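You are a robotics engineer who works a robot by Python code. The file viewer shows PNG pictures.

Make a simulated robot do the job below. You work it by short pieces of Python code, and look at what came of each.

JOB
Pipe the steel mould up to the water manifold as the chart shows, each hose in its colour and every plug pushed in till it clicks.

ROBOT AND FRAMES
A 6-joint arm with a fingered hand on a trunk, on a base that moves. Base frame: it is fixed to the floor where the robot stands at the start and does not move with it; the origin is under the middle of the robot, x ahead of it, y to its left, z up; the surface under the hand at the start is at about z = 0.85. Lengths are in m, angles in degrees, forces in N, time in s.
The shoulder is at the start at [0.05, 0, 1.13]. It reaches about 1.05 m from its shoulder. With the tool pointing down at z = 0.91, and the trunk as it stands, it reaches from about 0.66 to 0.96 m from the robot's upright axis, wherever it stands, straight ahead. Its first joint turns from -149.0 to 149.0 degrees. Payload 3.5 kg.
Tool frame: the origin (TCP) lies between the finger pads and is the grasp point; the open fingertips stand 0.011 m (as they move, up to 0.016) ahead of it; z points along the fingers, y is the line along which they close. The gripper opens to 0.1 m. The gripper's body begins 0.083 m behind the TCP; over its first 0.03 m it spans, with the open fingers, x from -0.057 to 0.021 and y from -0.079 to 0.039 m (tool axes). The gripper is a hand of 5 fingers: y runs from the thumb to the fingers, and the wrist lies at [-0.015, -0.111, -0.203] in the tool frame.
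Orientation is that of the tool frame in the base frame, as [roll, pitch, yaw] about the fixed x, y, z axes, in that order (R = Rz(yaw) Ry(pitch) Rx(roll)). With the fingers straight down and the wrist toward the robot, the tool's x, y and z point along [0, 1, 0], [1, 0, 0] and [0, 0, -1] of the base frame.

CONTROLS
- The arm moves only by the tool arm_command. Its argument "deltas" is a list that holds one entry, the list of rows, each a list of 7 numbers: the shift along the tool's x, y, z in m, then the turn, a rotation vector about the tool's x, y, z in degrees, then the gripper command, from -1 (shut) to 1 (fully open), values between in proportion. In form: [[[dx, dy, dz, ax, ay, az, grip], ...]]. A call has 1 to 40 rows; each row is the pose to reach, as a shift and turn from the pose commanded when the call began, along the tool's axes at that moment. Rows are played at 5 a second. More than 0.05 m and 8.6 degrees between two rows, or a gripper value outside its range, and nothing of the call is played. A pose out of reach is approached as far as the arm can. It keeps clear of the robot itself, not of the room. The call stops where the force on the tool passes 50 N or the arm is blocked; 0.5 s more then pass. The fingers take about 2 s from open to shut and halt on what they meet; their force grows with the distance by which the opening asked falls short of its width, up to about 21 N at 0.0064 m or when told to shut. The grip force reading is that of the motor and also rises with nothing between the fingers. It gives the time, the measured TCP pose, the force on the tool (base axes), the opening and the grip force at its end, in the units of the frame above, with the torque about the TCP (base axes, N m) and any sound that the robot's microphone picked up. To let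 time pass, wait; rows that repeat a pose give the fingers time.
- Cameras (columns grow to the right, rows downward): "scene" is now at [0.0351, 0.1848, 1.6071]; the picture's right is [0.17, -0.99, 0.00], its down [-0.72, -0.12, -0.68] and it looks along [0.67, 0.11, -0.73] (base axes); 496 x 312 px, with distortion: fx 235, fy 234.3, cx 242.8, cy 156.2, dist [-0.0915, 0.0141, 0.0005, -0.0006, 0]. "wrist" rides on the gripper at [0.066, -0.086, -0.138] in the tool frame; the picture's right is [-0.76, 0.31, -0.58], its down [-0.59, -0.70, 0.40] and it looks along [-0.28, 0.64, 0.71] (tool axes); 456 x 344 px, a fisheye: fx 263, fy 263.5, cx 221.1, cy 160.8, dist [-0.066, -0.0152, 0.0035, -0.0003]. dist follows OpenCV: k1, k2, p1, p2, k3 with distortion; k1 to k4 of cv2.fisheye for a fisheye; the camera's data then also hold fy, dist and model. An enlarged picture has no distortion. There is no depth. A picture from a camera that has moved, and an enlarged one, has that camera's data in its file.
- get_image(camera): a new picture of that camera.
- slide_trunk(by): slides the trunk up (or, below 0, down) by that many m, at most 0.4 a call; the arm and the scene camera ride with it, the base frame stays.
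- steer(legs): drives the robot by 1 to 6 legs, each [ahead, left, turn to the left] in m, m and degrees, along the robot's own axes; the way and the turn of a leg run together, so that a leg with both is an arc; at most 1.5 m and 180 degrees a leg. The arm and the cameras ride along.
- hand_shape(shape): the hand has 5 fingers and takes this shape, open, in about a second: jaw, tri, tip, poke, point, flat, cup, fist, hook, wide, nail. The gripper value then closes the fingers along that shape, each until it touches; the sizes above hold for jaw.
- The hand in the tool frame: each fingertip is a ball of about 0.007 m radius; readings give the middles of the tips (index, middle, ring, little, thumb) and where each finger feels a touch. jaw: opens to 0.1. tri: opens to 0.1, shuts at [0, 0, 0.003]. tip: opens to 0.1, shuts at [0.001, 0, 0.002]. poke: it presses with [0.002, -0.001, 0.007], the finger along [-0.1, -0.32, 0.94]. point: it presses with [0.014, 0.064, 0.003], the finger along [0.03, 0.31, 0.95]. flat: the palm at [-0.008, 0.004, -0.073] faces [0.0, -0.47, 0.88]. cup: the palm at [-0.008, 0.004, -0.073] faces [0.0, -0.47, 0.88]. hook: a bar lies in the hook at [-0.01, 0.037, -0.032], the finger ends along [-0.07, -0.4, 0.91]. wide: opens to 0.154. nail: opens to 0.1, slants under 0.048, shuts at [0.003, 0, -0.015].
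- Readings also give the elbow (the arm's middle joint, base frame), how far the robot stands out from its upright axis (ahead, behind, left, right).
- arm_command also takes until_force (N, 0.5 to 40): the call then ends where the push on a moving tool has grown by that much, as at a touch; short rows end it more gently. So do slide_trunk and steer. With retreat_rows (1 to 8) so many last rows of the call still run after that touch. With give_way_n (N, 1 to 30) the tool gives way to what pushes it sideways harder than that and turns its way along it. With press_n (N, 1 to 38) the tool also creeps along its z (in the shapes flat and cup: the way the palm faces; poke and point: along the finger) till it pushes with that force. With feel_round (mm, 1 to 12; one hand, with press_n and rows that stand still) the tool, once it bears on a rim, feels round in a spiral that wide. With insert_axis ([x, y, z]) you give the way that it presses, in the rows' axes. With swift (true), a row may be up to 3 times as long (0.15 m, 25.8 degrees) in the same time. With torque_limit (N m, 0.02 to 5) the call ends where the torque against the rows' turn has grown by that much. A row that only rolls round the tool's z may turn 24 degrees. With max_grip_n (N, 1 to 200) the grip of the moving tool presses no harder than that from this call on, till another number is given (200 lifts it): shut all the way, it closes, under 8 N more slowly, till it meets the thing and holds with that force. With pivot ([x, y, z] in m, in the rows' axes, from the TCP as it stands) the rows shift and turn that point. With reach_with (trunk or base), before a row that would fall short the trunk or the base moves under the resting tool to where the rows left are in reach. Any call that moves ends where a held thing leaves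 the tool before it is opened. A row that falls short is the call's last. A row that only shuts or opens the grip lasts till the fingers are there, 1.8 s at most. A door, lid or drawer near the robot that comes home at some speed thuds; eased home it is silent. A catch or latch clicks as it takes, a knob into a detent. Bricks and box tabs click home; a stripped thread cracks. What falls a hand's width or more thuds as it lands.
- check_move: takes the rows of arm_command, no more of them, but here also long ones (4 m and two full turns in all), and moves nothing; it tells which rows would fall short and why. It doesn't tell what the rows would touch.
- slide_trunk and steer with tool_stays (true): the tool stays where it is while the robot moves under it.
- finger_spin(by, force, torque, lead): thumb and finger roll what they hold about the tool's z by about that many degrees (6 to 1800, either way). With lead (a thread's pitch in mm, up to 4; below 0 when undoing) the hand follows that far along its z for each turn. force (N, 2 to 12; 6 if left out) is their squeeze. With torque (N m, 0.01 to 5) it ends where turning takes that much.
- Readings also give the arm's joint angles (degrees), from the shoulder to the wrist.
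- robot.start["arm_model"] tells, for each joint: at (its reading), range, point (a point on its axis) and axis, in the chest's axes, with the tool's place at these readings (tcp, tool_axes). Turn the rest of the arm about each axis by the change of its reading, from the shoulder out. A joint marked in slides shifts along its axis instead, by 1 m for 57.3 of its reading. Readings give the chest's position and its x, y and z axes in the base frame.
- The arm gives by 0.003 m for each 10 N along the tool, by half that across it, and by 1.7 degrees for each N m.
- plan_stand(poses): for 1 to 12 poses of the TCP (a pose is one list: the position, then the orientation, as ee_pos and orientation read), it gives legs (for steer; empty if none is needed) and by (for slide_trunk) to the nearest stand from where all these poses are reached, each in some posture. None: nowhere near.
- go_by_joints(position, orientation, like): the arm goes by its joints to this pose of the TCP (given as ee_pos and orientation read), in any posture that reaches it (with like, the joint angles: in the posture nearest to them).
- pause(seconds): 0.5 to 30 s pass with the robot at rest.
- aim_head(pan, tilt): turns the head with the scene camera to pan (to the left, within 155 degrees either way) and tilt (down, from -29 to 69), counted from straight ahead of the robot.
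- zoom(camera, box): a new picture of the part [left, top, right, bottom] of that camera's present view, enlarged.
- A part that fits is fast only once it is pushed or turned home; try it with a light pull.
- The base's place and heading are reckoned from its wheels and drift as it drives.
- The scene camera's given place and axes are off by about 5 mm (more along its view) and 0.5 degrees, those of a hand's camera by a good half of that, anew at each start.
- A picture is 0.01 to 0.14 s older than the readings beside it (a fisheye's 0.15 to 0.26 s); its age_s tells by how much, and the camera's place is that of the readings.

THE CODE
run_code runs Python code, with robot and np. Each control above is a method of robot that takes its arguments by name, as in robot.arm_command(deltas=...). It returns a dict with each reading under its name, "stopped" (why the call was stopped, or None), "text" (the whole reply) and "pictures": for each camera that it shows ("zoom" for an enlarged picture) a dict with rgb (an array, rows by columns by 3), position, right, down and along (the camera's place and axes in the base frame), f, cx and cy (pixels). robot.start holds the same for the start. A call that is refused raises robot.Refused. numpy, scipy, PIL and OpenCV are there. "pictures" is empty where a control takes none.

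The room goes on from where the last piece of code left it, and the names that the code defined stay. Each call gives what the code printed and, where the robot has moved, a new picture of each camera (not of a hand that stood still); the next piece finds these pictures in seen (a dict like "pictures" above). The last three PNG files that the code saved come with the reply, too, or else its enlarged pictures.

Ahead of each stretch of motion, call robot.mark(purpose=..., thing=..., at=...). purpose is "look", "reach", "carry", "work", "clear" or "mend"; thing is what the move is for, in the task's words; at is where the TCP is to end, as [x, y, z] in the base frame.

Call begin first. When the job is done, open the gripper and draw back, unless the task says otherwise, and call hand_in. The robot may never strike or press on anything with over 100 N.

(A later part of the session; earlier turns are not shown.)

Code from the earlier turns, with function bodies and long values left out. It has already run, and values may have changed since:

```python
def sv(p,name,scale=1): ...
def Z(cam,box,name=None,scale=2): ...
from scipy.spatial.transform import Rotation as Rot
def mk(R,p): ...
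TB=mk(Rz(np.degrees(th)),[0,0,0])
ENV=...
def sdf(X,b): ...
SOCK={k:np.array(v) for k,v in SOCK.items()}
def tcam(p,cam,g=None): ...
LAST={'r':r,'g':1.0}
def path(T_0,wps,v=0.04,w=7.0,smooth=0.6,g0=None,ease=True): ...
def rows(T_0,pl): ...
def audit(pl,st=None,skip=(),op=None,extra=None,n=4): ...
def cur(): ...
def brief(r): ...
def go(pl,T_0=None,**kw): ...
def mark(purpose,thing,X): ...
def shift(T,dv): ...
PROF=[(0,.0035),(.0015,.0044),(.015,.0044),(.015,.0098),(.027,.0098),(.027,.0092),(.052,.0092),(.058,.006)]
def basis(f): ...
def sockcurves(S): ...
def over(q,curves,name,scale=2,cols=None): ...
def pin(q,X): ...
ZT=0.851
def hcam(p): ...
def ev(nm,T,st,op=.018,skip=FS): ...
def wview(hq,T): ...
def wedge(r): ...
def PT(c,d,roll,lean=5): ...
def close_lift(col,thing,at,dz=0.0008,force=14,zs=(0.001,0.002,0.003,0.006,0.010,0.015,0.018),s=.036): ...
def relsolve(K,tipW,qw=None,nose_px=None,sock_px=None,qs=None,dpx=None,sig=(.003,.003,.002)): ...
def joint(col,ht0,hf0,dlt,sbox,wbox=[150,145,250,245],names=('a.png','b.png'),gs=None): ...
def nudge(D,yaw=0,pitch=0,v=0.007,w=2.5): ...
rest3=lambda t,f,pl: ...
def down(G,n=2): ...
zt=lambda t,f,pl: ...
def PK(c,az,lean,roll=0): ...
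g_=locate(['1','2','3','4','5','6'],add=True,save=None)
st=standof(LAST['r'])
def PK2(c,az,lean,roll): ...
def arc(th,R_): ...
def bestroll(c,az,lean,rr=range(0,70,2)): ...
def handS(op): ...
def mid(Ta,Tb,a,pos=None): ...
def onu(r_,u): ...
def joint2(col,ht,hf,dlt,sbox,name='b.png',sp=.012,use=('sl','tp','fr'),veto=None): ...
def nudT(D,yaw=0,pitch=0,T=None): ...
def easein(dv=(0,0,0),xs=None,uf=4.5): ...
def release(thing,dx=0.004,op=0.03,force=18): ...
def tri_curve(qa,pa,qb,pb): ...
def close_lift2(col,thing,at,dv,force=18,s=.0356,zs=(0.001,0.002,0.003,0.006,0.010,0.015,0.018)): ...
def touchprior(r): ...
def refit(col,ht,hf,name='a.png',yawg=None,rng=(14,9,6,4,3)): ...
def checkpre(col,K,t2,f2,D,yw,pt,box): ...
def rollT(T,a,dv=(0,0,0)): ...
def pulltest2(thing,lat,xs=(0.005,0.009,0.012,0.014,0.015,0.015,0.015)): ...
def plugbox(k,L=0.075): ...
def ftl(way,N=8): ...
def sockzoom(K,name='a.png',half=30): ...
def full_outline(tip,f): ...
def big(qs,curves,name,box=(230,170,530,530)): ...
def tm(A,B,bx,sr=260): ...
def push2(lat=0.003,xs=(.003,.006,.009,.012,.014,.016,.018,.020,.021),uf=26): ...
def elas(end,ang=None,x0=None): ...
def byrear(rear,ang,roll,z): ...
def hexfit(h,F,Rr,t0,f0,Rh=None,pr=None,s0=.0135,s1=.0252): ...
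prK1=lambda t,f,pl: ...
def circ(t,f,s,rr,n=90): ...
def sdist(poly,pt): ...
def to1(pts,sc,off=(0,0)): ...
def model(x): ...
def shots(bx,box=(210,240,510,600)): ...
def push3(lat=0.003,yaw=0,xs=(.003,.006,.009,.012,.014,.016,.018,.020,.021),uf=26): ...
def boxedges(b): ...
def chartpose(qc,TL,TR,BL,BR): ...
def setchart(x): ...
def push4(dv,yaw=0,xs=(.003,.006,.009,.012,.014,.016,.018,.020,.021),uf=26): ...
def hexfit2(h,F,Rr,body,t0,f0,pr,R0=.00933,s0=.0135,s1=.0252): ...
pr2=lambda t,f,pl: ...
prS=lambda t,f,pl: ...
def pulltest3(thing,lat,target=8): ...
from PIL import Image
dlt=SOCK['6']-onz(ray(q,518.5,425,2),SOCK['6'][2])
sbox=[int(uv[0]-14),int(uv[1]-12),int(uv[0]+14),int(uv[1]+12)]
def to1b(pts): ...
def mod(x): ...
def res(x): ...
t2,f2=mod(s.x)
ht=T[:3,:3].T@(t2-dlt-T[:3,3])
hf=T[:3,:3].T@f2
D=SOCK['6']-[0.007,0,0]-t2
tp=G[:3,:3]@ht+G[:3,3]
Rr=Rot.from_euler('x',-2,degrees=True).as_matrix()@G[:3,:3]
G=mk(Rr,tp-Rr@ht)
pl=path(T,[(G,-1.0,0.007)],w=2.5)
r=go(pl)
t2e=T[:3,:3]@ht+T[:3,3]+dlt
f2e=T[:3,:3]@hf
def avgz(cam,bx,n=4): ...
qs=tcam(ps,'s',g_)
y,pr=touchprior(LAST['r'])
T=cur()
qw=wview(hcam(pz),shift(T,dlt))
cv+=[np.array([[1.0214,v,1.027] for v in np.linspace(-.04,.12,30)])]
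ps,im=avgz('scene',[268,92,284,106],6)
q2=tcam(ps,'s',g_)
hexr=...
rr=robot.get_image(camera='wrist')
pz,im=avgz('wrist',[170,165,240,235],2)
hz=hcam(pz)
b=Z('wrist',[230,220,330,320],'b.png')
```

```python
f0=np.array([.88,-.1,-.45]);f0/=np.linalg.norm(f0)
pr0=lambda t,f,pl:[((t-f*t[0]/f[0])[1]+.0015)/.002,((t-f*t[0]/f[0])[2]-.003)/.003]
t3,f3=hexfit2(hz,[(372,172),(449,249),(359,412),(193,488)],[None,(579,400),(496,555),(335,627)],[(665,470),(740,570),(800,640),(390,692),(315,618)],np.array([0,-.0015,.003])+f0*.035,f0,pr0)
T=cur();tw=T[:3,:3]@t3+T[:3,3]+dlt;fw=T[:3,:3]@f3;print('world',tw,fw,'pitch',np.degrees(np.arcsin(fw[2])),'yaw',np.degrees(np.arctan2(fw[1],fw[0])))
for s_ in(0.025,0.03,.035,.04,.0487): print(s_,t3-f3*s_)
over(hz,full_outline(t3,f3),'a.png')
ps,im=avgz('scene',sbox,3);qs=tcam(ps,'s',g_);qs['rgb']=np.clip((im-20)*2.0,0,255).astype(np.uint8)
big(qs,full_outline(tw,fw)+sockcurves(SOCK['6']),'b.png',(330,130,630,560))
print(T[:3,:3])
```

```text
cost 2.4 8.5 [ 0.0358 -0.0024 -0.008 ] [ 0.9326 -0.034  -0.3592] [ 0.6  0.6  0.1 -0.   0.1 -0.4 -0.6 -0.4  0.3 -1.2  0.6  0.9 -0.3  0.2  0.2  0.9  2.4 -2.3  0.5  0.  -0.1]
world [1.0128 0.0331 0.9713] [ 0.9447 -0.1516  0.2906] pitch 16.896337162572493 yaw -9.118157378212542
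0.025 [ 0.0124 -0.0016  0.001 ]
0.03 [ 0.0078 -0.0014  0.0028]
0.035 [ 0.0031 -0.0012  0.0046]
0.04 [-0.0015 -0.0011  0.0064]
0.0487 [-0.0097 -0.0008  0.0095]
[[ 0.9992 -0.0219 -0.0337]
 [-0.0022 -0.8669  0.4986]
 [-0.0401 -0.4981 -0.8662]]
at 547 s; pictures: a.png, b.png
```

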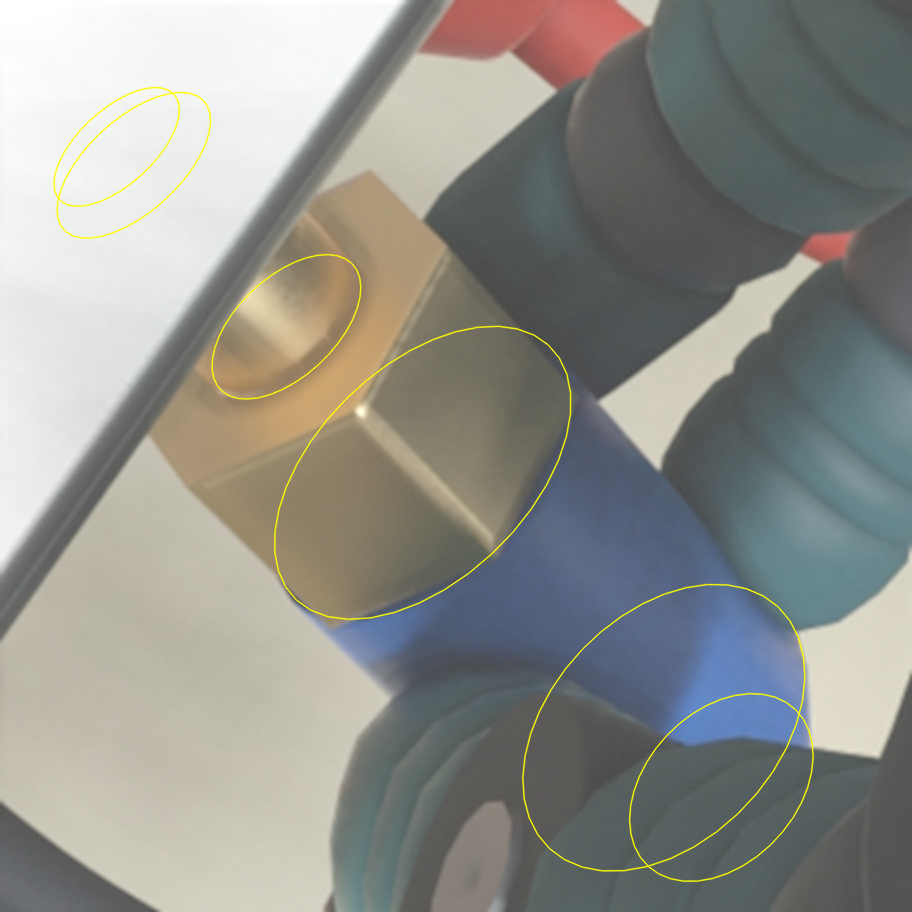

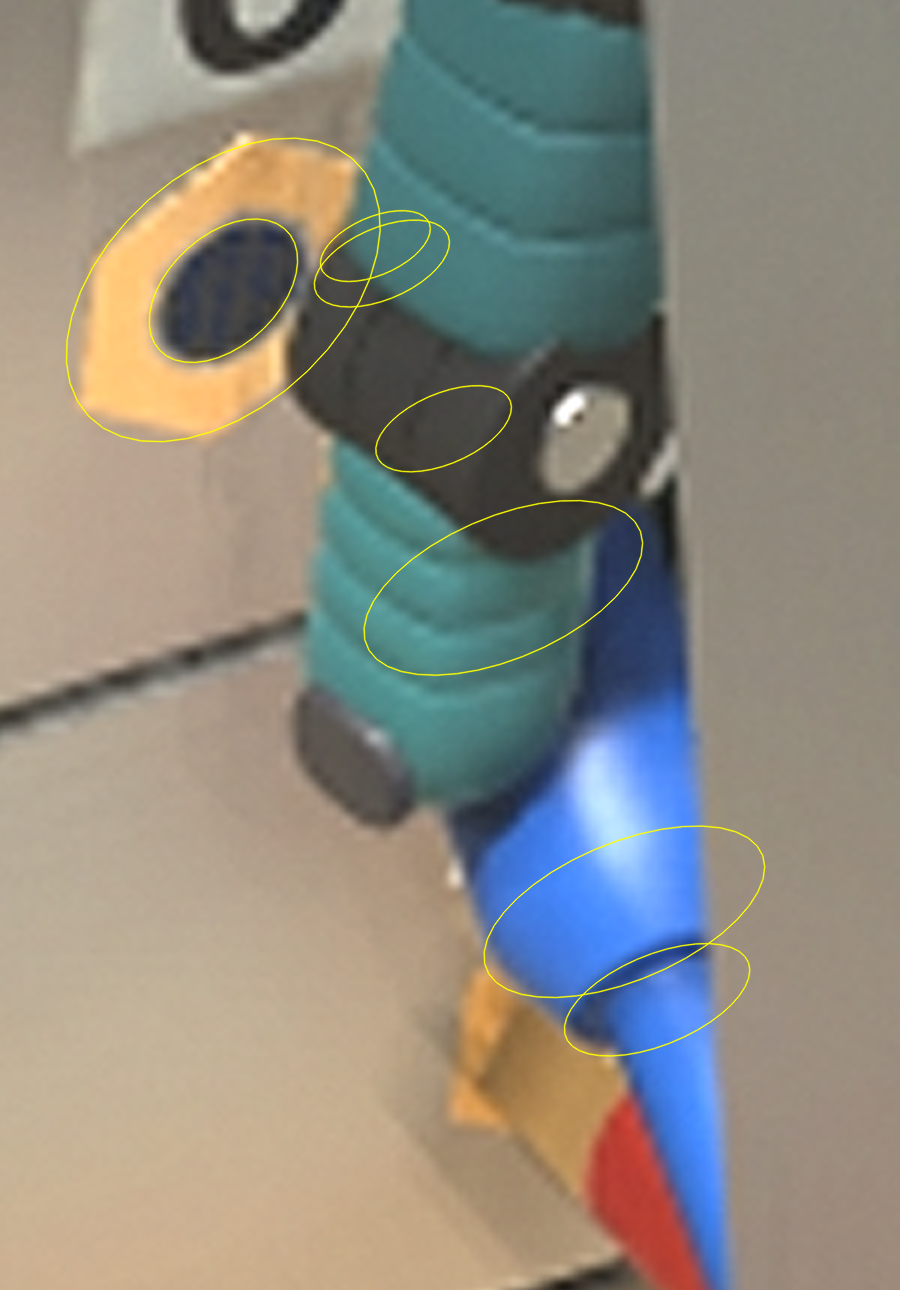

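```python
r=robot.pause(seconds=0.5);LAST['r']=r;brief(r);wedge(r)
print('F table',TB[:3,:3].T@np.array(r['mean force']),'tool torque',cur()[:3,:3].T@TB[:3,:3].T@np.array(r['torque']))
print(PROF)
pz,im=avgz('wrist',[170,165,240,235],2);hz=hcam(pz);hz['rgb']=np.clip((im/255)**0.7*300,0,255).astype(np.uint8);over(hz,full_outline(t3,f3),'a.png')
```

```text
tcp [0.9768 0.0325 0.9647] F [-0.3 -0.3 -0.5] {'stopped': None, 'clock': 547.8, 'mean force': [0.0, 0.33, -0.43], 'torque': [0.02, 0.03, -0.02], 'opening': 0.009, 'gripper_force': 14.8, 'touch': [[0.0087, 0.0083, 0.0032], [-0.0076, 0.0073, 0.0045], None, None, [-0.0001, -0.0097, 0.0039]]} q [24.8, 88.7, 0.0, 17.5, -7.4, -87.5, 61.9] chestz 1.214
  tips [[0.0093, 0.0121, 0.0024], [-0.0087, 0.0098, 0.0033], [0.0004, -0.015, 0.0025]]
  touch-tip mm [[-0.6, -3.8, 0.8], [1.1, -2.5, 1.2], [-0.5, 5.3, 1.4]]
F table [ 0.0174  0.3295 -0.43  ] tool torque [ 0.0224 -0.0156  0.031 ]
[(0, 0.0035), (0.0013, 0.0043), (0.0135, 0.0043), (0.0252, 0.0088), (0.0487, 0.0088), (0.055, 0.0058)]
at 548 s; pictures: scene, wrist, a.png
```

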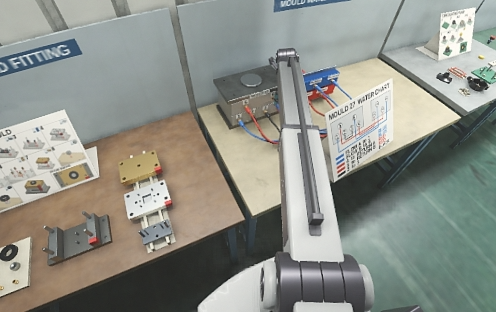

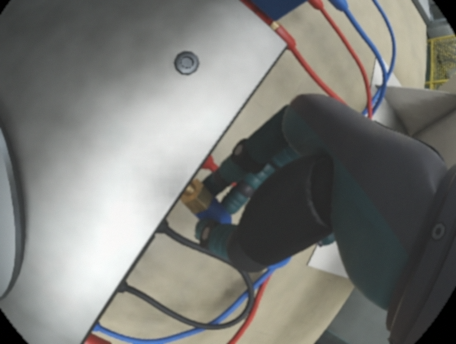

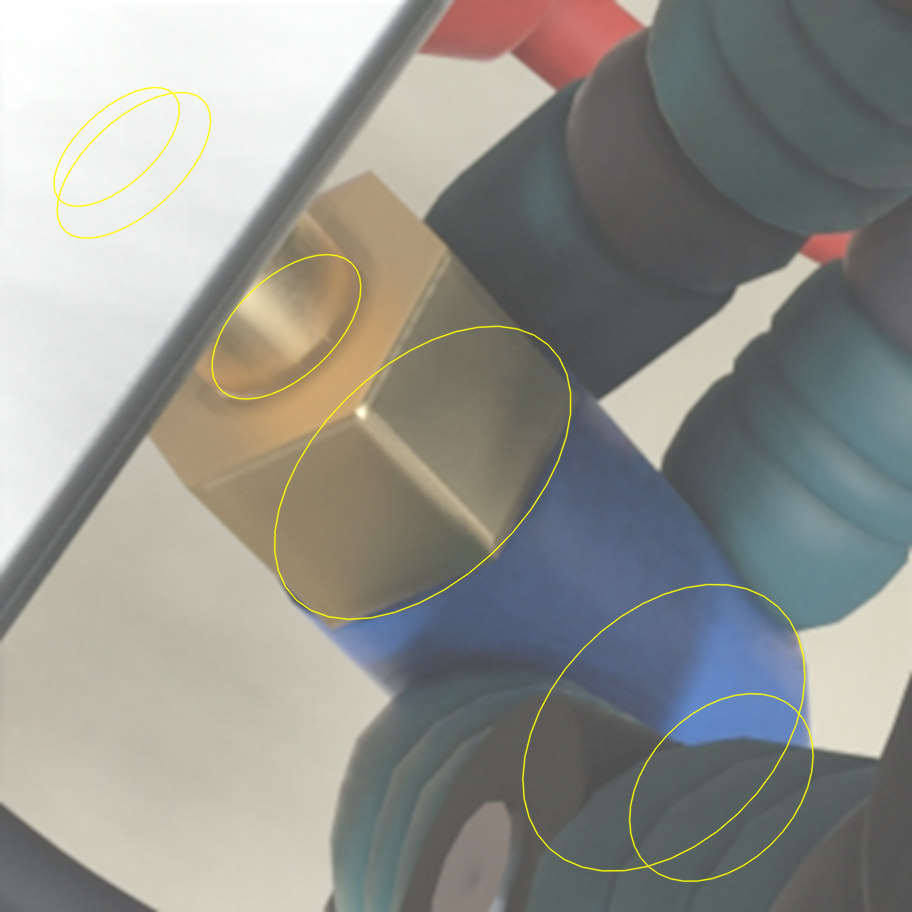

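```python
htS,hfS=t3,f3   # swivelled pose in the hand
full=robot.get_image(camera='wrist')['pictures']['wrist'];qf=wview(hcam(full),shift(cur(),dlt))
cv=[np.array([[u,v,ZT] for v in np.linspace(-.25,.15,40)]) for u in(.8,.85,.9,.95)]+[np.array([[u,v,ZT] for u in np.linspace(.78,1.0,30)]) for v in(-.2,-.15,-.1,-.05,0,.05)]
over(qf,cv,'a.png')
for c in [(0.95,-0.085),(0.94,-0.08),(0.93,-0.09),(0.955,-0.075)]:
  for yw in (0,-15,-30):
    G=PT(np.r_[c,ZT+0.0115],yw,0,10);print(c,yw,end=' ');ev('',G,st)
```

```text
(0.95, -0.085) 0      [ 28.  78.  15. -33. -54.  76.] m 20.3 [(0.0096, 'cam', 'mould'), (0.0268, 'thumb', 'p4')]
(0.95, -0.085) -15      [ 26.  78.  16. -38. -64.  92.] m 14.2 [(-0.0132, 'cam', 'mould'), (0.0252, 'thumb', 'p4')]
(0.95, -0.085) -30      [ 25.  79.  18. -39. -74. 105.] m 6.5 [(-0.0282, 'cam', 'mould'), (0.0072, 'wrist', 'mould')]
(0.94, -0.08) 0      [ 28.  78.  14. -33. -54.  76.] m 23.4 [(0.0196, 'cam', 'mould'), (0.025, 'thumb', 'p4')]
(0.94, -0.08) -15      [ 26.  78.  16. -38. -64.  92.] m 17.3 [(-0.0032, 'cam', 'mould'), (0.0211, 'thumb', 'p4')]
(0.94, -0.08) -30      [ 25.  78.  17. -39. -74. 105.] m 9.6 [(-0.0215, 'cam', 'mould'), (0.0161, 'wrist', 'mould')]
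(0.93, -0.09) 0      [ 29.  78.  14. -33. -53.  75.] m 24.3 [(0.0296, 'cam', 'mould'), (0.0331, 'ring', 'table')]
(0.93, -0.09) -15      [ 27.  78.  15. -37. -63.  91.] m 18.4 [(0.0068, 'cam', 'mould'), (0.0319, 'thumb', 'p4')]
(0.93, -0.09) -30      [ 26.  78.  17. -39. -73. 104.] m 10.7 [(-0.0115, 'cam', 'mould'), (0.0253, 'wrist', 'mould')]
(0.955, -0.075) 0      [ 27.  78.  15. -33. -55.  77.] m 20.5 [(0.0046, 'cam', 'mould'), (0.0179, 'thumb', 'p4')]
(0.955, -0.075) -15      [ 25.  78.  16. -38. -65.  92.] m 14.3 [(-0.0182, 'cam', 'mould'), (0.0167, 'thumb', 'p4')]
(0.955, -0.075) -30      [ 24.  79.  18. -39. -75. 105.] m 6.6 [(-0.0282, 'cam', 'mould'), (0.0028, 'wrist', 'mould')]
at 548 s; pictures: a.png
```

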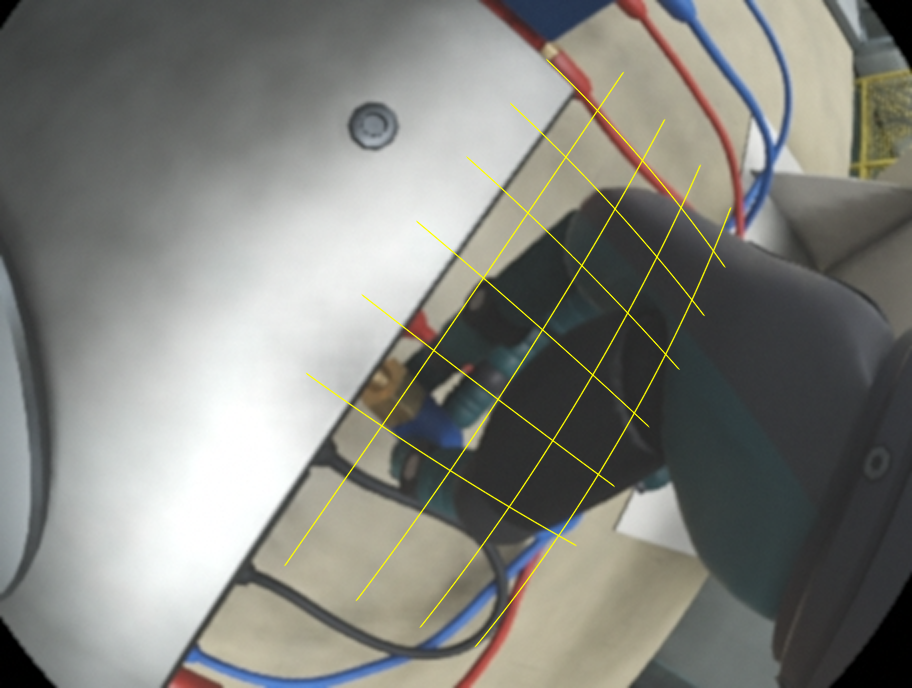

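```python
T=cur()
W=[PT([0.971,0.033,0.99],0,21,12),PT([0.982,0.034,1.033],0,9,20),PT([1.015,0.035,1.056],0,0,22),PT([1.037,0.035,1.054],0,0,20)]
pl=path(T,[(w,-1.0) for w in W],v=0.008,w=3.5)
audit(pl)
def plugclear(G,t,f): 
    X=np.vstack(full_outline(G[:3,:3]@t+G[:3,3],G[:3,:3]@f));return sdf(X,ENV['mould']).min()
print([round(float(plugclear(G,htS,hfS)),4) for G,_ in pl])
print([round(float(np.degrees(np.arcsin((G[:3,:3]@hfS)[2])))) for G,_ in pl])
print(robot.check_move(deltas=[rows(T,pl)])['text'][:200])
ev('end',PT([1.04,0.035,1.0387],0,0,8),st)
```

```text
21 rows; clear [(0.0121, 20, ('middle', 'mould')), (0.0129, 14, ('index', 'mould')), (0.0151, 20, ('thumb', 'mould')), (0.0172, 20, ('thumb', 'ring'))]
 qmin [ 17.  89.   0.  12. -31. -87.  62.] qmax [ 25.  92.   0.  17.  -7. -62.  83.] maxstep [1. 0. 0. 1. 2. 3. 2.]
[0.0077, 0.0088, 0.0102, 0.0118, 0.0134, 0.0143, 0.0136, 0.0121, 0.0105, 0.0111, 0.0159, 0.0191, 0.016, 0.014, 0.0159, 0.0135, 0.0099, 0.0084, 0.0059, 0.0054, 0.0053]
[18, 20, 23, 26, 28, 31, 33, 35, 36, 38, 40, 41, 41, 42, 42, 43, 43, 42, 42, 41, 41]
every row is in reach
fingertips at the last pose, as now bent (base frame): [[1.047, 0.092, 1.055], [1.03, 0.093, 1.049], [0.996, 0.12, 1.099], [0.985, 0.118, 1.103], [1.038, 0.118, 1.052]]
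    end [ 16.  92.  16. -34. -74.  78.] m 14.5 [(-0.0015, 'middle', 'mould'), (-0.0003, 'thumb', 'mould')]
at 548 s; pictures: scene, wrist
```

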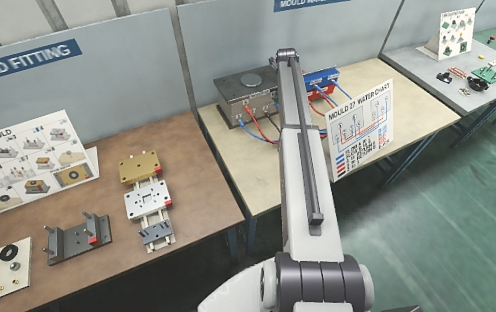

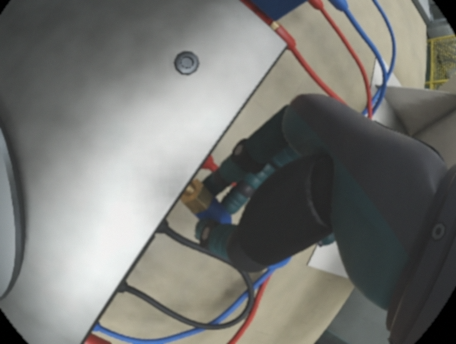

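```python
W=[PT([0.971,0.033,0.99],0,21,12),PT([0.982,0.034,1.033],0,9,20),PT([1.015,0.033,1.056],0,0,22),PT([1.036,0.032,1.053],0,0,20)]
wp=[(w,-1.0) for w in W]+[(PT([1.039,0.032,1.046],0,0,15),-1.0,0.003),(PT([1.04,0.032,1.041],0,0,11),-1.0,0.003)]
mark('mend','blue hose plug: square it in the fingers on the mould top',[1.04,0.032,1.039])
pl=path(cur(),wp,v=0.008,w=3.5);print(len(pl))
r=go(pl,until_force=4);wedge(r);print(r['text'][:300])
T=cur();print('lean',np.degrees(np.arcsin(T[2,0])))
a=Z('scene',[215,50,375,160],'b.png')
pz,im=avgz('wrist',[150,145,250,245],2);hz=hcam(pz);sv(hz,'a.png',2)
```

```text
25
tcp [1.0365 0.031  1.0507] F [-2.   0.2  0.6] {'stopped': "stopped in row 23: the force on the tool changed by as much as was asked; the commanded pose now lies on the row's line, as far along as the tool got", 'clock': 554.3, 'torque': [0.01, 0.08, 0.0], 'opening': 0.0113, 'gripper_force': 20.9, 'touch': [[0.0067, 0.0085, 0.0042], [-0.0093, 0.0069, 0.0053], None, None, [0.0005, -0.0086, 0.0032]], "joints allow a turn about the tool's z of": [40.0, -150.0], 'stopped in row 23': "the force on the tool changed by as much as was asked; the commanded pose now lies on the row's line, as far along as the tool got"} q [17.1, 92.1, 0.0, 14.6, -31.8, -67.2, 80.9] chestz 1.214
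  tips [[0.0077, 0.0136, 0.0031], [-0.0088, 0.0103, 0.0035], [0.0002, -0.0144, 0.0035]]
  touch-tip mm [[-1.0, -5.1, 1.1], [-0.5, -3.4, 1.8], [0.3, 5.8, -0.3]]
clock: 554.3
ee_pos: [1.0372, 0.0992, 1.0507]
orientation: [-179.9, -16.0, 2.9]
force: [-2.0, 0.1, 0.6]
torque: [0.01, 0.08, 0.0]
opening: 0.0113
gripper_force: 20.9
shape: tri
fingertips: [[0.0077, 0.0136, 0.0031], [-0.0088, 0.0103, 0.0035], [-0.0236, -0.0192, -0.0551], [-0.0323, -0.0166, -0.0633],
lean 16.0
at 555 s; pictures: scene, wrist, b.png, a.png
```

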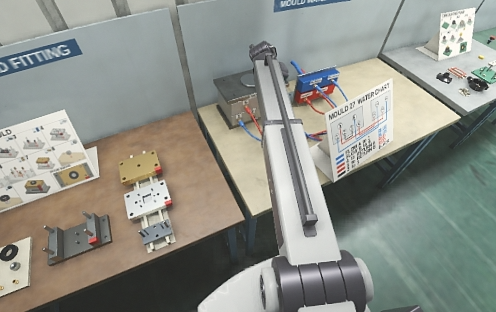

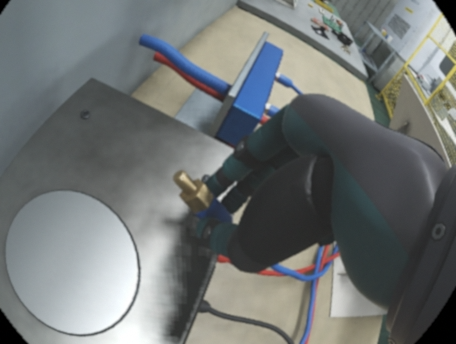

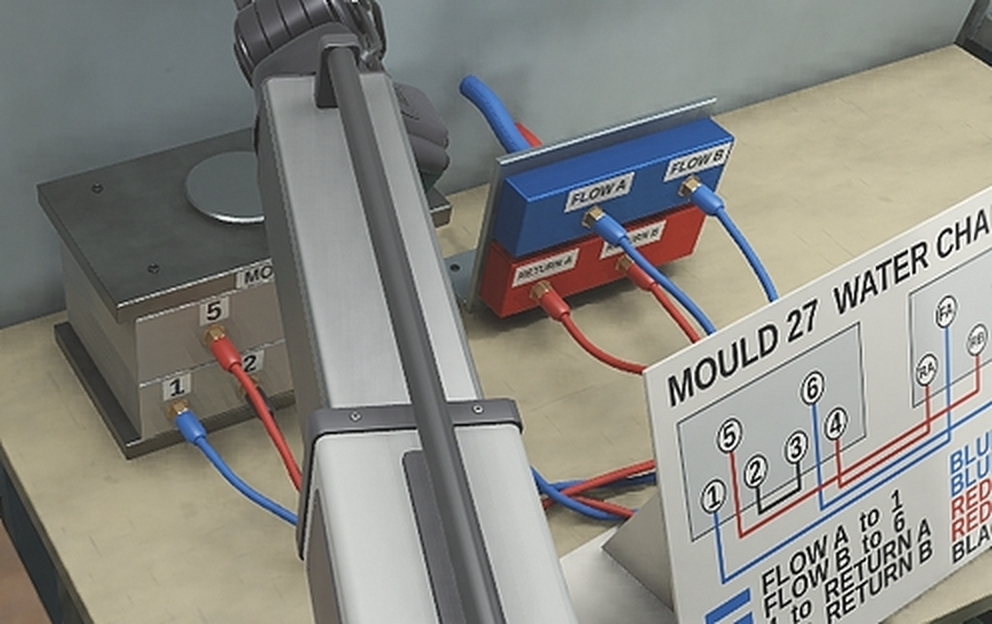

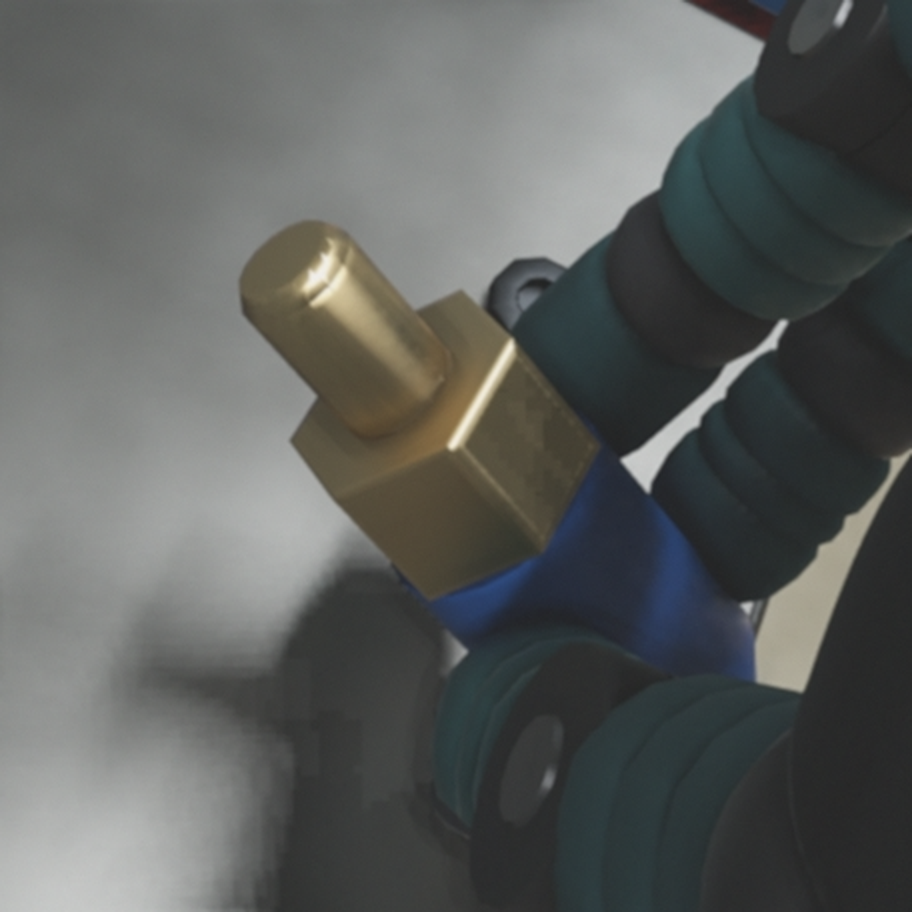

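```python
T=cur();G=PT([1.042,0.031,1.0375],0,0,8)
pl=[(mid(T,G,a),-1.0) for a in np.linspace(0,1,10)[1:]]
r=go(pl,T_0=T,until_force=16);wedge(r)
T=cur();print('lean',np.degrees(np.arcsin(T[2,0])))
pz,im=avgz('wrist',[150,145,250,245],2);hz=hcam(pz);hz['rgb']=np.clip((im/255)**0.7*300,0,255).astype(np.uint8);sv(hz,'a.png',2)
```

```text
tcp [1.0407 0.032  1.0439] F [-1.9 -0.6 14.5] {'stopped': None, 'clock': 559.1, 'torque': [-0.01, 0.15, -0.04], 'opening': 0.0086, 'gripper_force': 21.0, 'touch': [[0.0085, 0.0066, 0.0038], [-0.0102, 0.0076, 0.0053], None, None, [-0.0007, -0.0092, 0.0029]], "joints allow a turn about the tool's z of": [20.0, -130.0]} q [16.1, 92.0, 0.0, 16.5, -33.8, -74.5, 77.0] chestz 1.2144
  tips [[0.0091, 0.0114, 0.0036], [-0.0096, 0.0126, 0.0028], [-0.0026, -0.0134, 0.003]]
  touch-tip mm [[-0.6, -4.8, 0.2], [-0.6, -5.0, 2.5], [1.9, 4.2, -0.1]]
lean 7.300000000000001
at 559 s; pictures: scene, wrist, a.png
```

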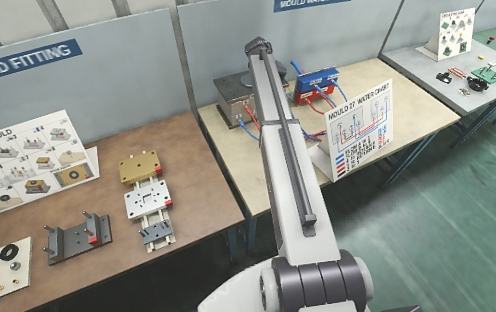

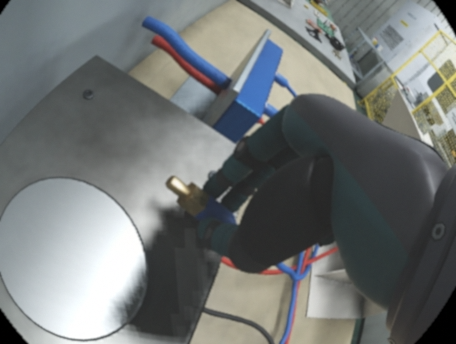

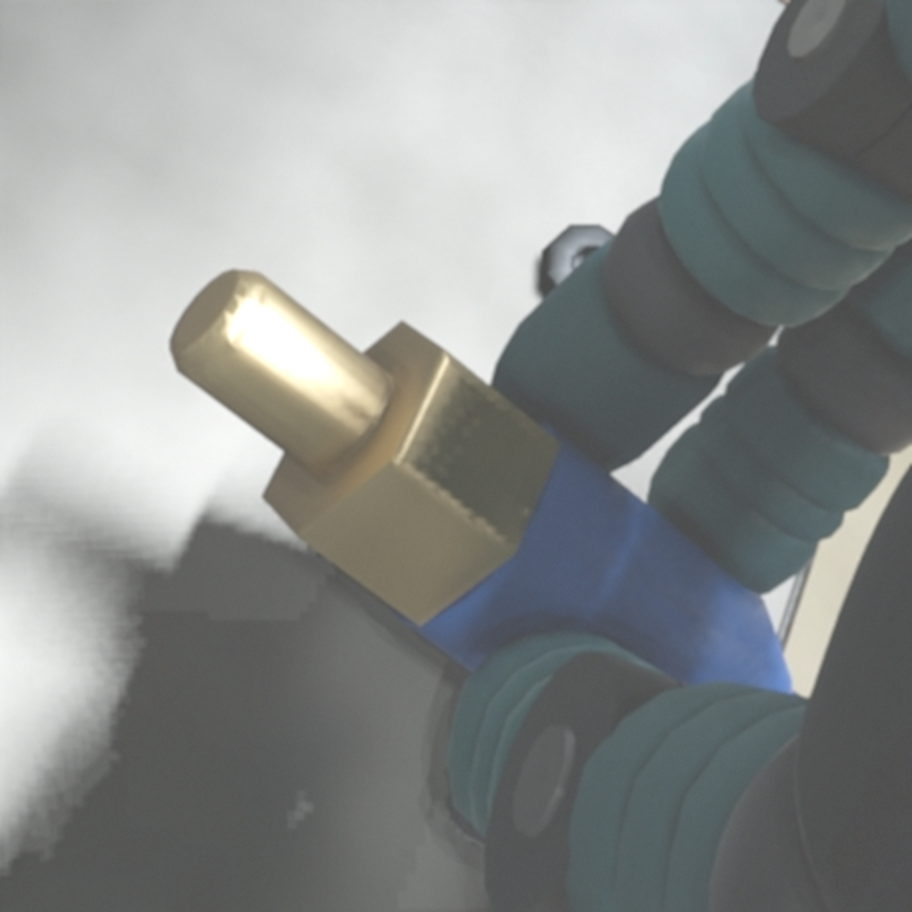

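```python
y,pr=touchprior(LAST['r'])
pr0=lambda t,f,pl:[((t-f*t[0]/f[0])[1]-y)/.0005,((t-f*t[0]/f[0])[2]-.004)/.002]
t3,f3=hexfit2(hz,[(403,321),(447,355),(397,461),(298,533)],[None,(563,443),(515,553),(421,627)],[(650,502),(700,543),(760,595),(470,670)],np.array([.037,-.002,-.002]),np.array([.98,-.03,-.17]),pr0)
print(np.degrees(np.arcsin(f3[2])),[(t3-f3*s_).round(4) for s_ in(.028,.037,.046)])
T=LAST['cmd'];G=PT([1.042,0.031,1.0325],0,0,9)
pl=[(mid(T,G,a),-1.0) for a in np.linspace(0,1,6)[1:]]
r=go(pl,T_0=T,until_force=9);wedge(r)
T=cur();print('lean',np.degrees(np.arcsin(T[2,0])))
pz,im=avgz('wrist',[150,145,250,245],2);hz=hcam(pz);hz['rgb']=np.clip((im/255)**0.7*300,0,255).astype(np.uint8);sv(hz,'a.png',2)
```

```text
cost 3.9 5.6 [ 0.0366 -0.003  -0.0003] [ 0.9867 -0.0466 -0.1556] [ 0.4 -0.3 -0.1 -1.9 -0.8  0.2  0.5  1.4 -0.3  0.2  0.4  0.6  0.1 -0.6 -0.5  0.8  0.8  0.6 -0.1  1.1]
-8.954483057153022 [array([ 0.0089, -0.0017,  0.0041]), array([ 0.0001, -0.0013,  0.0055]), array([-0.0088, -0.0009,  0.0069])]
tcp [1.0424 0.0314 1.0422] F [-1.  -2.  21.5] {'stopped': None, 'clock': 560.4, 'torque': [-0.03, 0.14, 0.06], 'opening': 0.0104, 'gripper_force': 20.8, 'touch': [[0.0083, 0.0069, 0.0038], [-0.0096, 0.0083, 0.0044], None, None, [-0.0011, -0.0094, 0.0032]], "joints allow a turn about the tool's z of": [20.0, -130.0]} q [16.2, 91.8, 0.0, 16.3, -33.6, -73.2, 77.7] chestz 1.2144
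  tips [[0.0091, 0.0114, 0.0036], [-0.009, 0.0109, 0.0031], [-0.001, -0.0139, 0.0018]]
  touch-tip mm [[-0.8, -4.5, 0.2], [-0.6, -2.6, 1.3], [-0.1, 4.5, 1.4]]
lean 8.599999999999998
at 560 s; pictures: scene, wrist, a.png
```

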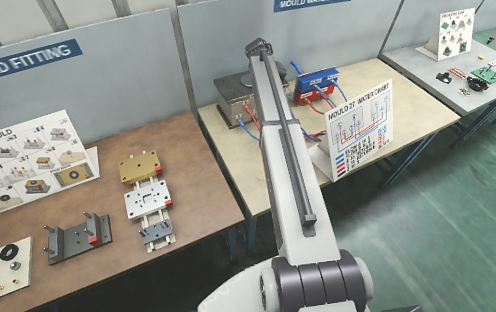

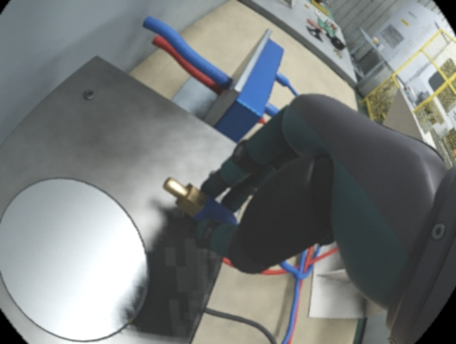

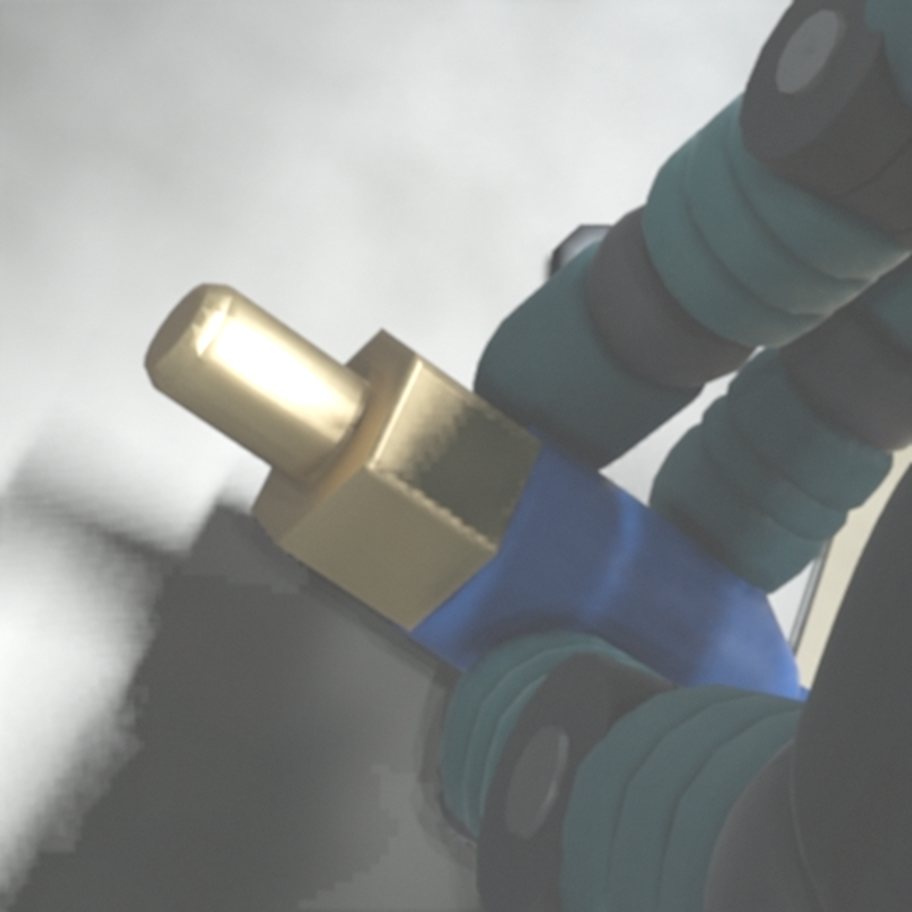

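```python
y,pr=touchprior(LAST['r'])
pr0=lambda t,f,pl:[((t-f*t[0]/f[0])[1]-y)/.0005,((t-f*t[0]/f[0])[2]-.004)/.002]
t3,f3=hexfit2(hz,[(383,329),(420,360),(367,466),(276,545)],[None,(542,442),(496,553),(411,630)],[(650,508),(700,544),(765,595),(465,671)],np.array([.037,-.002,.001]),np.array([.99,-.03,-.08]),pr0)
print(np.degrees(np.arcsin(f3[2])),[(t3-f3*s_).round(4) for s_ in(.028,.037,.046)])
T=cur();print('world',[(T[:3,:3]@(t3-f3*s_)+T[:3,3]).round(4) for s_ in(0,.0135,.025,.0487,.055)])
print('tips',[(T[:3,:3]@np.array(LAST['r']['fingertips'][i])+T[:3,3]).round(4) for i in(0,1,4)])
over(hz,full_outline(t3,f3),'a.png')
Image.fromarray(robot.get_image(camera='wrist')['pictures']['wrist']['rgb']).resize((912,688),Image.LANCZOS).save('b.png')
```

```text
cost 5.0 5.4 [ 0.0369 -0.0032  0.0034] [ 0.9962 -0.0522 -0.0702] [ 0.3  0.2 -0.9 -1.9 -0.4  0.2  1.6  0.3  0.   0.6 -0.   0.8 -0.5  0.1 -0.7  1.  -0.1 -0.2  0.5  0.4]
-4.026042786575312 [array([ 0.009 , -0.0017,  0.0054]), array([ 0.0001, -0.0012,  0.006 ]), array([-0.0089, -0.0008,  0.0067])]
world [array([1.0795, 0.0345, 1.0443]), array([1.0663, 0.0338, 1.0414]), array([1.0551, 0.0332, 1.0389]), array([1.032 , 0.032 , 1.0337]), array([1.0259, 0.0317, 1.0323])]
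tips [array([1.052, 0.02 , 1.04 ]), array([1.034 , 0.0205, 1.0378]), array([1.0417, 0.0453, 1.0402])]
at 560 s; pictures: a.png, b.png
```

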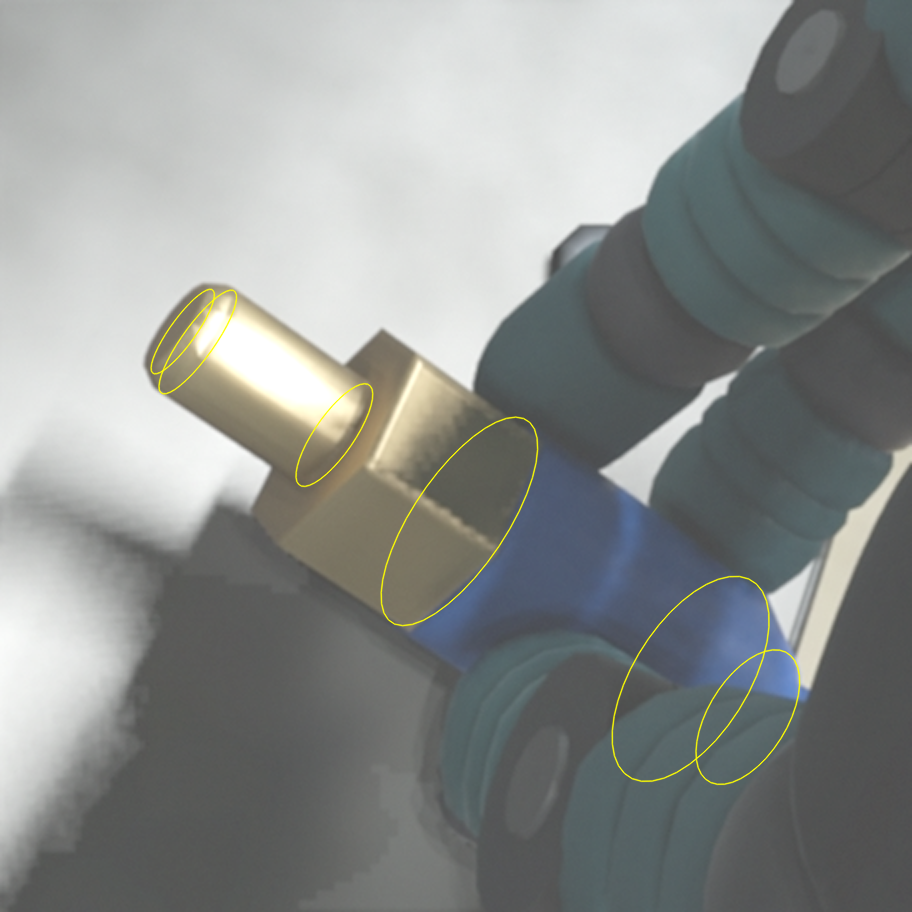

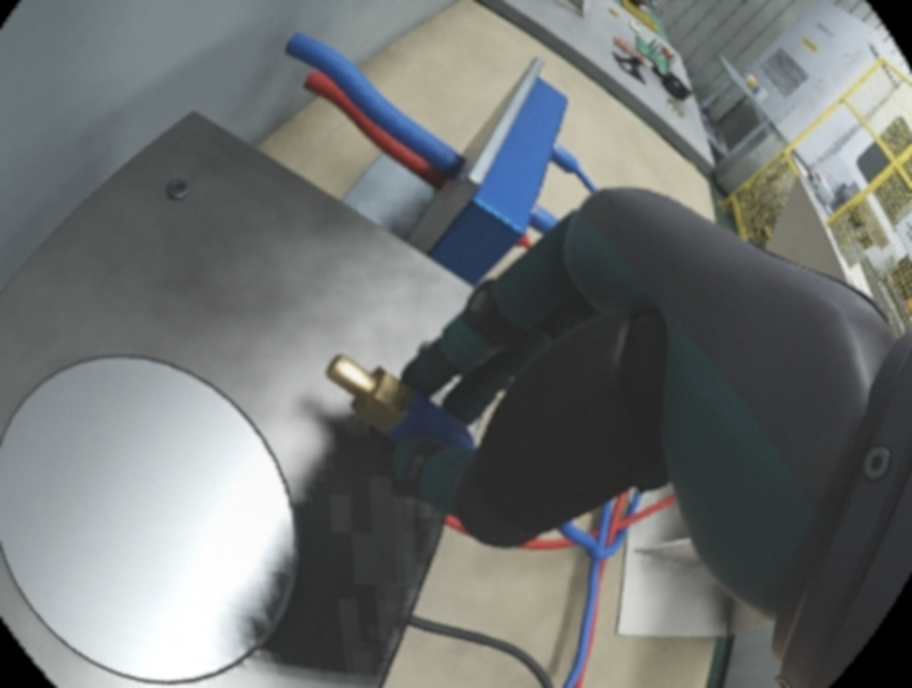

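```python
T=LAST['cmd']
r=go([(T,-1.0)]*4,T_0=T,max_grip_n=10);wedge(r)
T=cur();print('lean',np.degrees(np.arcsin(T[2,0])))
pz,im=avgz('wrist',[150,145,250,245],2);hz=hcam(pz);hz['rgb']=np.clip((im/255)**0.7*300,0,255).astype(np.uint8);sv(hz,'a.png',2)
```

```text
tcp [1.043  0.0317 1.0401] F [ 0.9 -1.9 15.7] {'stopped': None, 'clock': 561.4, 'mean force': [0.08, -1.55, 19.11], 'torque': [0.01, 0.09, 0.01], 'opening': 0.0136, 'gripper_force': 10.1, 'touch': [[0.0083, 0.0084, 0.0047], [-0.0088, 0.0094, 0.0043], None, None, [-0.0002, -0.009, 0.0032]], "joints allow a turn about the tool's z of": [20.0, -130.0]} q [16.2, 91.7, 0.0, 16.3, -33.5, -73.0, 77.7] chestz 1.2143
  tips [[0.0097, 0.0135, 0.0044], [-0.0083, 0.0135, 0.003], [-0.0006, -0.0128, 0.0013]]
  touch-tip mm [[-1.4, -5.1, 0.3], [-0.5, -4.1, 1.3], [0.4, 3.8, 1.9]]
lean 8.6
at 561 s; pictures: scene, wrist, a.png
```

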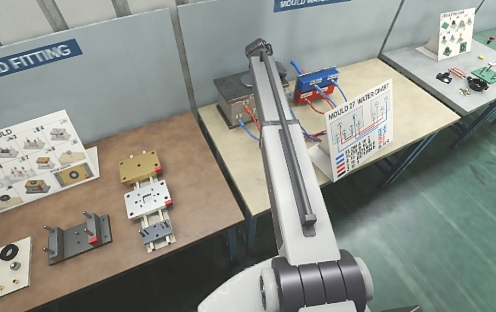

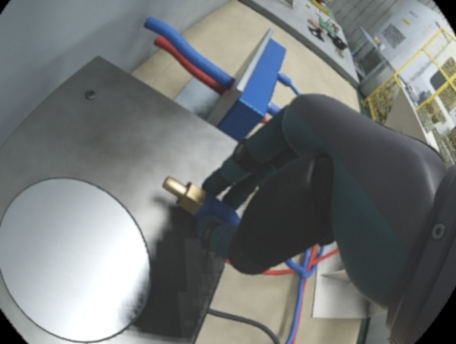

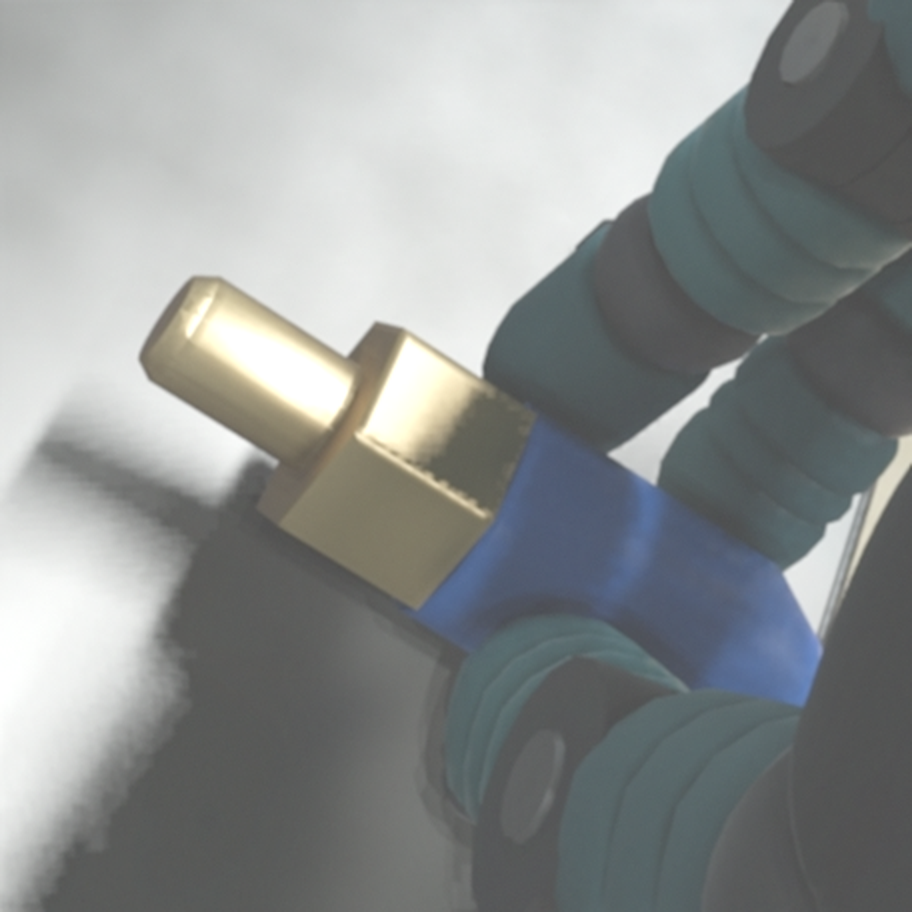

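```python
def fitnow(F,Rr,body,t0=np.array([.037,-.002,.003]),f0=np.array([1,-.02,.0]),z0=.003):
    y,pr=touchprior(LAST['r'])
    pr0=lambda t,f,pl:[((t-f*t[0]/f[0])[1]-y)/.0005,((t-f*t[0]/f[0])[2]-z0)/.001]
    t3,f3=hexfit2(hz,F,Rr,body,t0,f0/np.linalg.norm(f0),pr0)
    print('in-hand',np.degrees(np.arcsin(f3[2])).round(1),[(t3-f3*s_).round(4) for s_ in(.028,.037,.046)])
    T=cur();print('world',[(T[:3,:3]@(t3-f3*s_)+T[:3,3]).round(4) for s_ in(0,.0135,.025,.0487,.055)]);return t3,f3
t3,f3=fitnow([(377,321),(406,332),(355,432),(278,527)],[None,(537,413),(496,517),(417,610)],[(655,485),(720,527),(782,569),(470,651)])
T=LAST['cmd'];G=PT([1.042,0.031,1.029],0,0,8.5)
pl=[(mid(T,G,a),-1.0) for a in (0.33,0.66,1,1,1)]
r=go(pl,T_0=T);wedge(r)
T=cur();print('lean',np.degrees(np.arcsin(T[2,0])))
pz,im=avgz('wrist',[150,145,250,245],2);hz=hcam(pz);hz['rgb']=np.clip((im/255)**0.7*300,0,255).astype(np.uint8);sv(hz,'a.png',2)
```

```text
cost 3.3 3.7 [ 0.0374 -0.0015  0.0061] [ 0.9982 -0.024   0.0556] [ 0.   0.6 -0.7 -1.3  0.3  0.2  0.7 -0.4 -0.   0.5 -0.6  1.   0.2 -0.2 -1.   1.  -0.4 -0.4  0.3 -0. ]
in-hand 3.2 [array([ 0.0094, -0.0008,  0.0045]), array([ 0.0005, -0.0006,  0.004 ]), array([-0.0085, -0.0004,  0.0035])]
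world [array([1.0808, 0.0332, 1.0397]), array([1.0674, 0.0328, 1.0384]), array([1.0559, 0.0326, 1.0373]), array([1.0324, 0.032 , 1.0351]), array([1.0261, 0.0318, 1.0345])]
tcp [1.0428 0.0332 1.0383] F [ 0.8  0.5 18.5] {'stopped': None, 'clock': 562.5, 'mean force': [1.38, 0.04, 18.64], 'torque': [-0.08, 0.01, 0.06], 'opening': 0.0135, 'gripper_force': 9.9, 'touch': [[0.0077, 0.0086, 0.0055], [-0.0097, 0.0112, 0.0045], None, None, [0.0001, -0.0087, 0.0031]], "joints allow a turn about the tool's z of": [20.0, -130.0]} q [16.2, 91.6, 0.0, 16.3, -33.5, -73.0, 77.7] chestz 1.2143
  tips [[0.0087, 0.0125, 0.0025], [-0.0083, 0.0135, 0.0038], [0.0001, -0.0135, 0.0024]]
  touch-tip mm [[-1.0, -3.9, 3.0], [-1.4, -2.3, 0.7], [0.0, 4.8, 0.7]]
lean 8.4
at 563 s; pictures: scene, wrist, a.png
```

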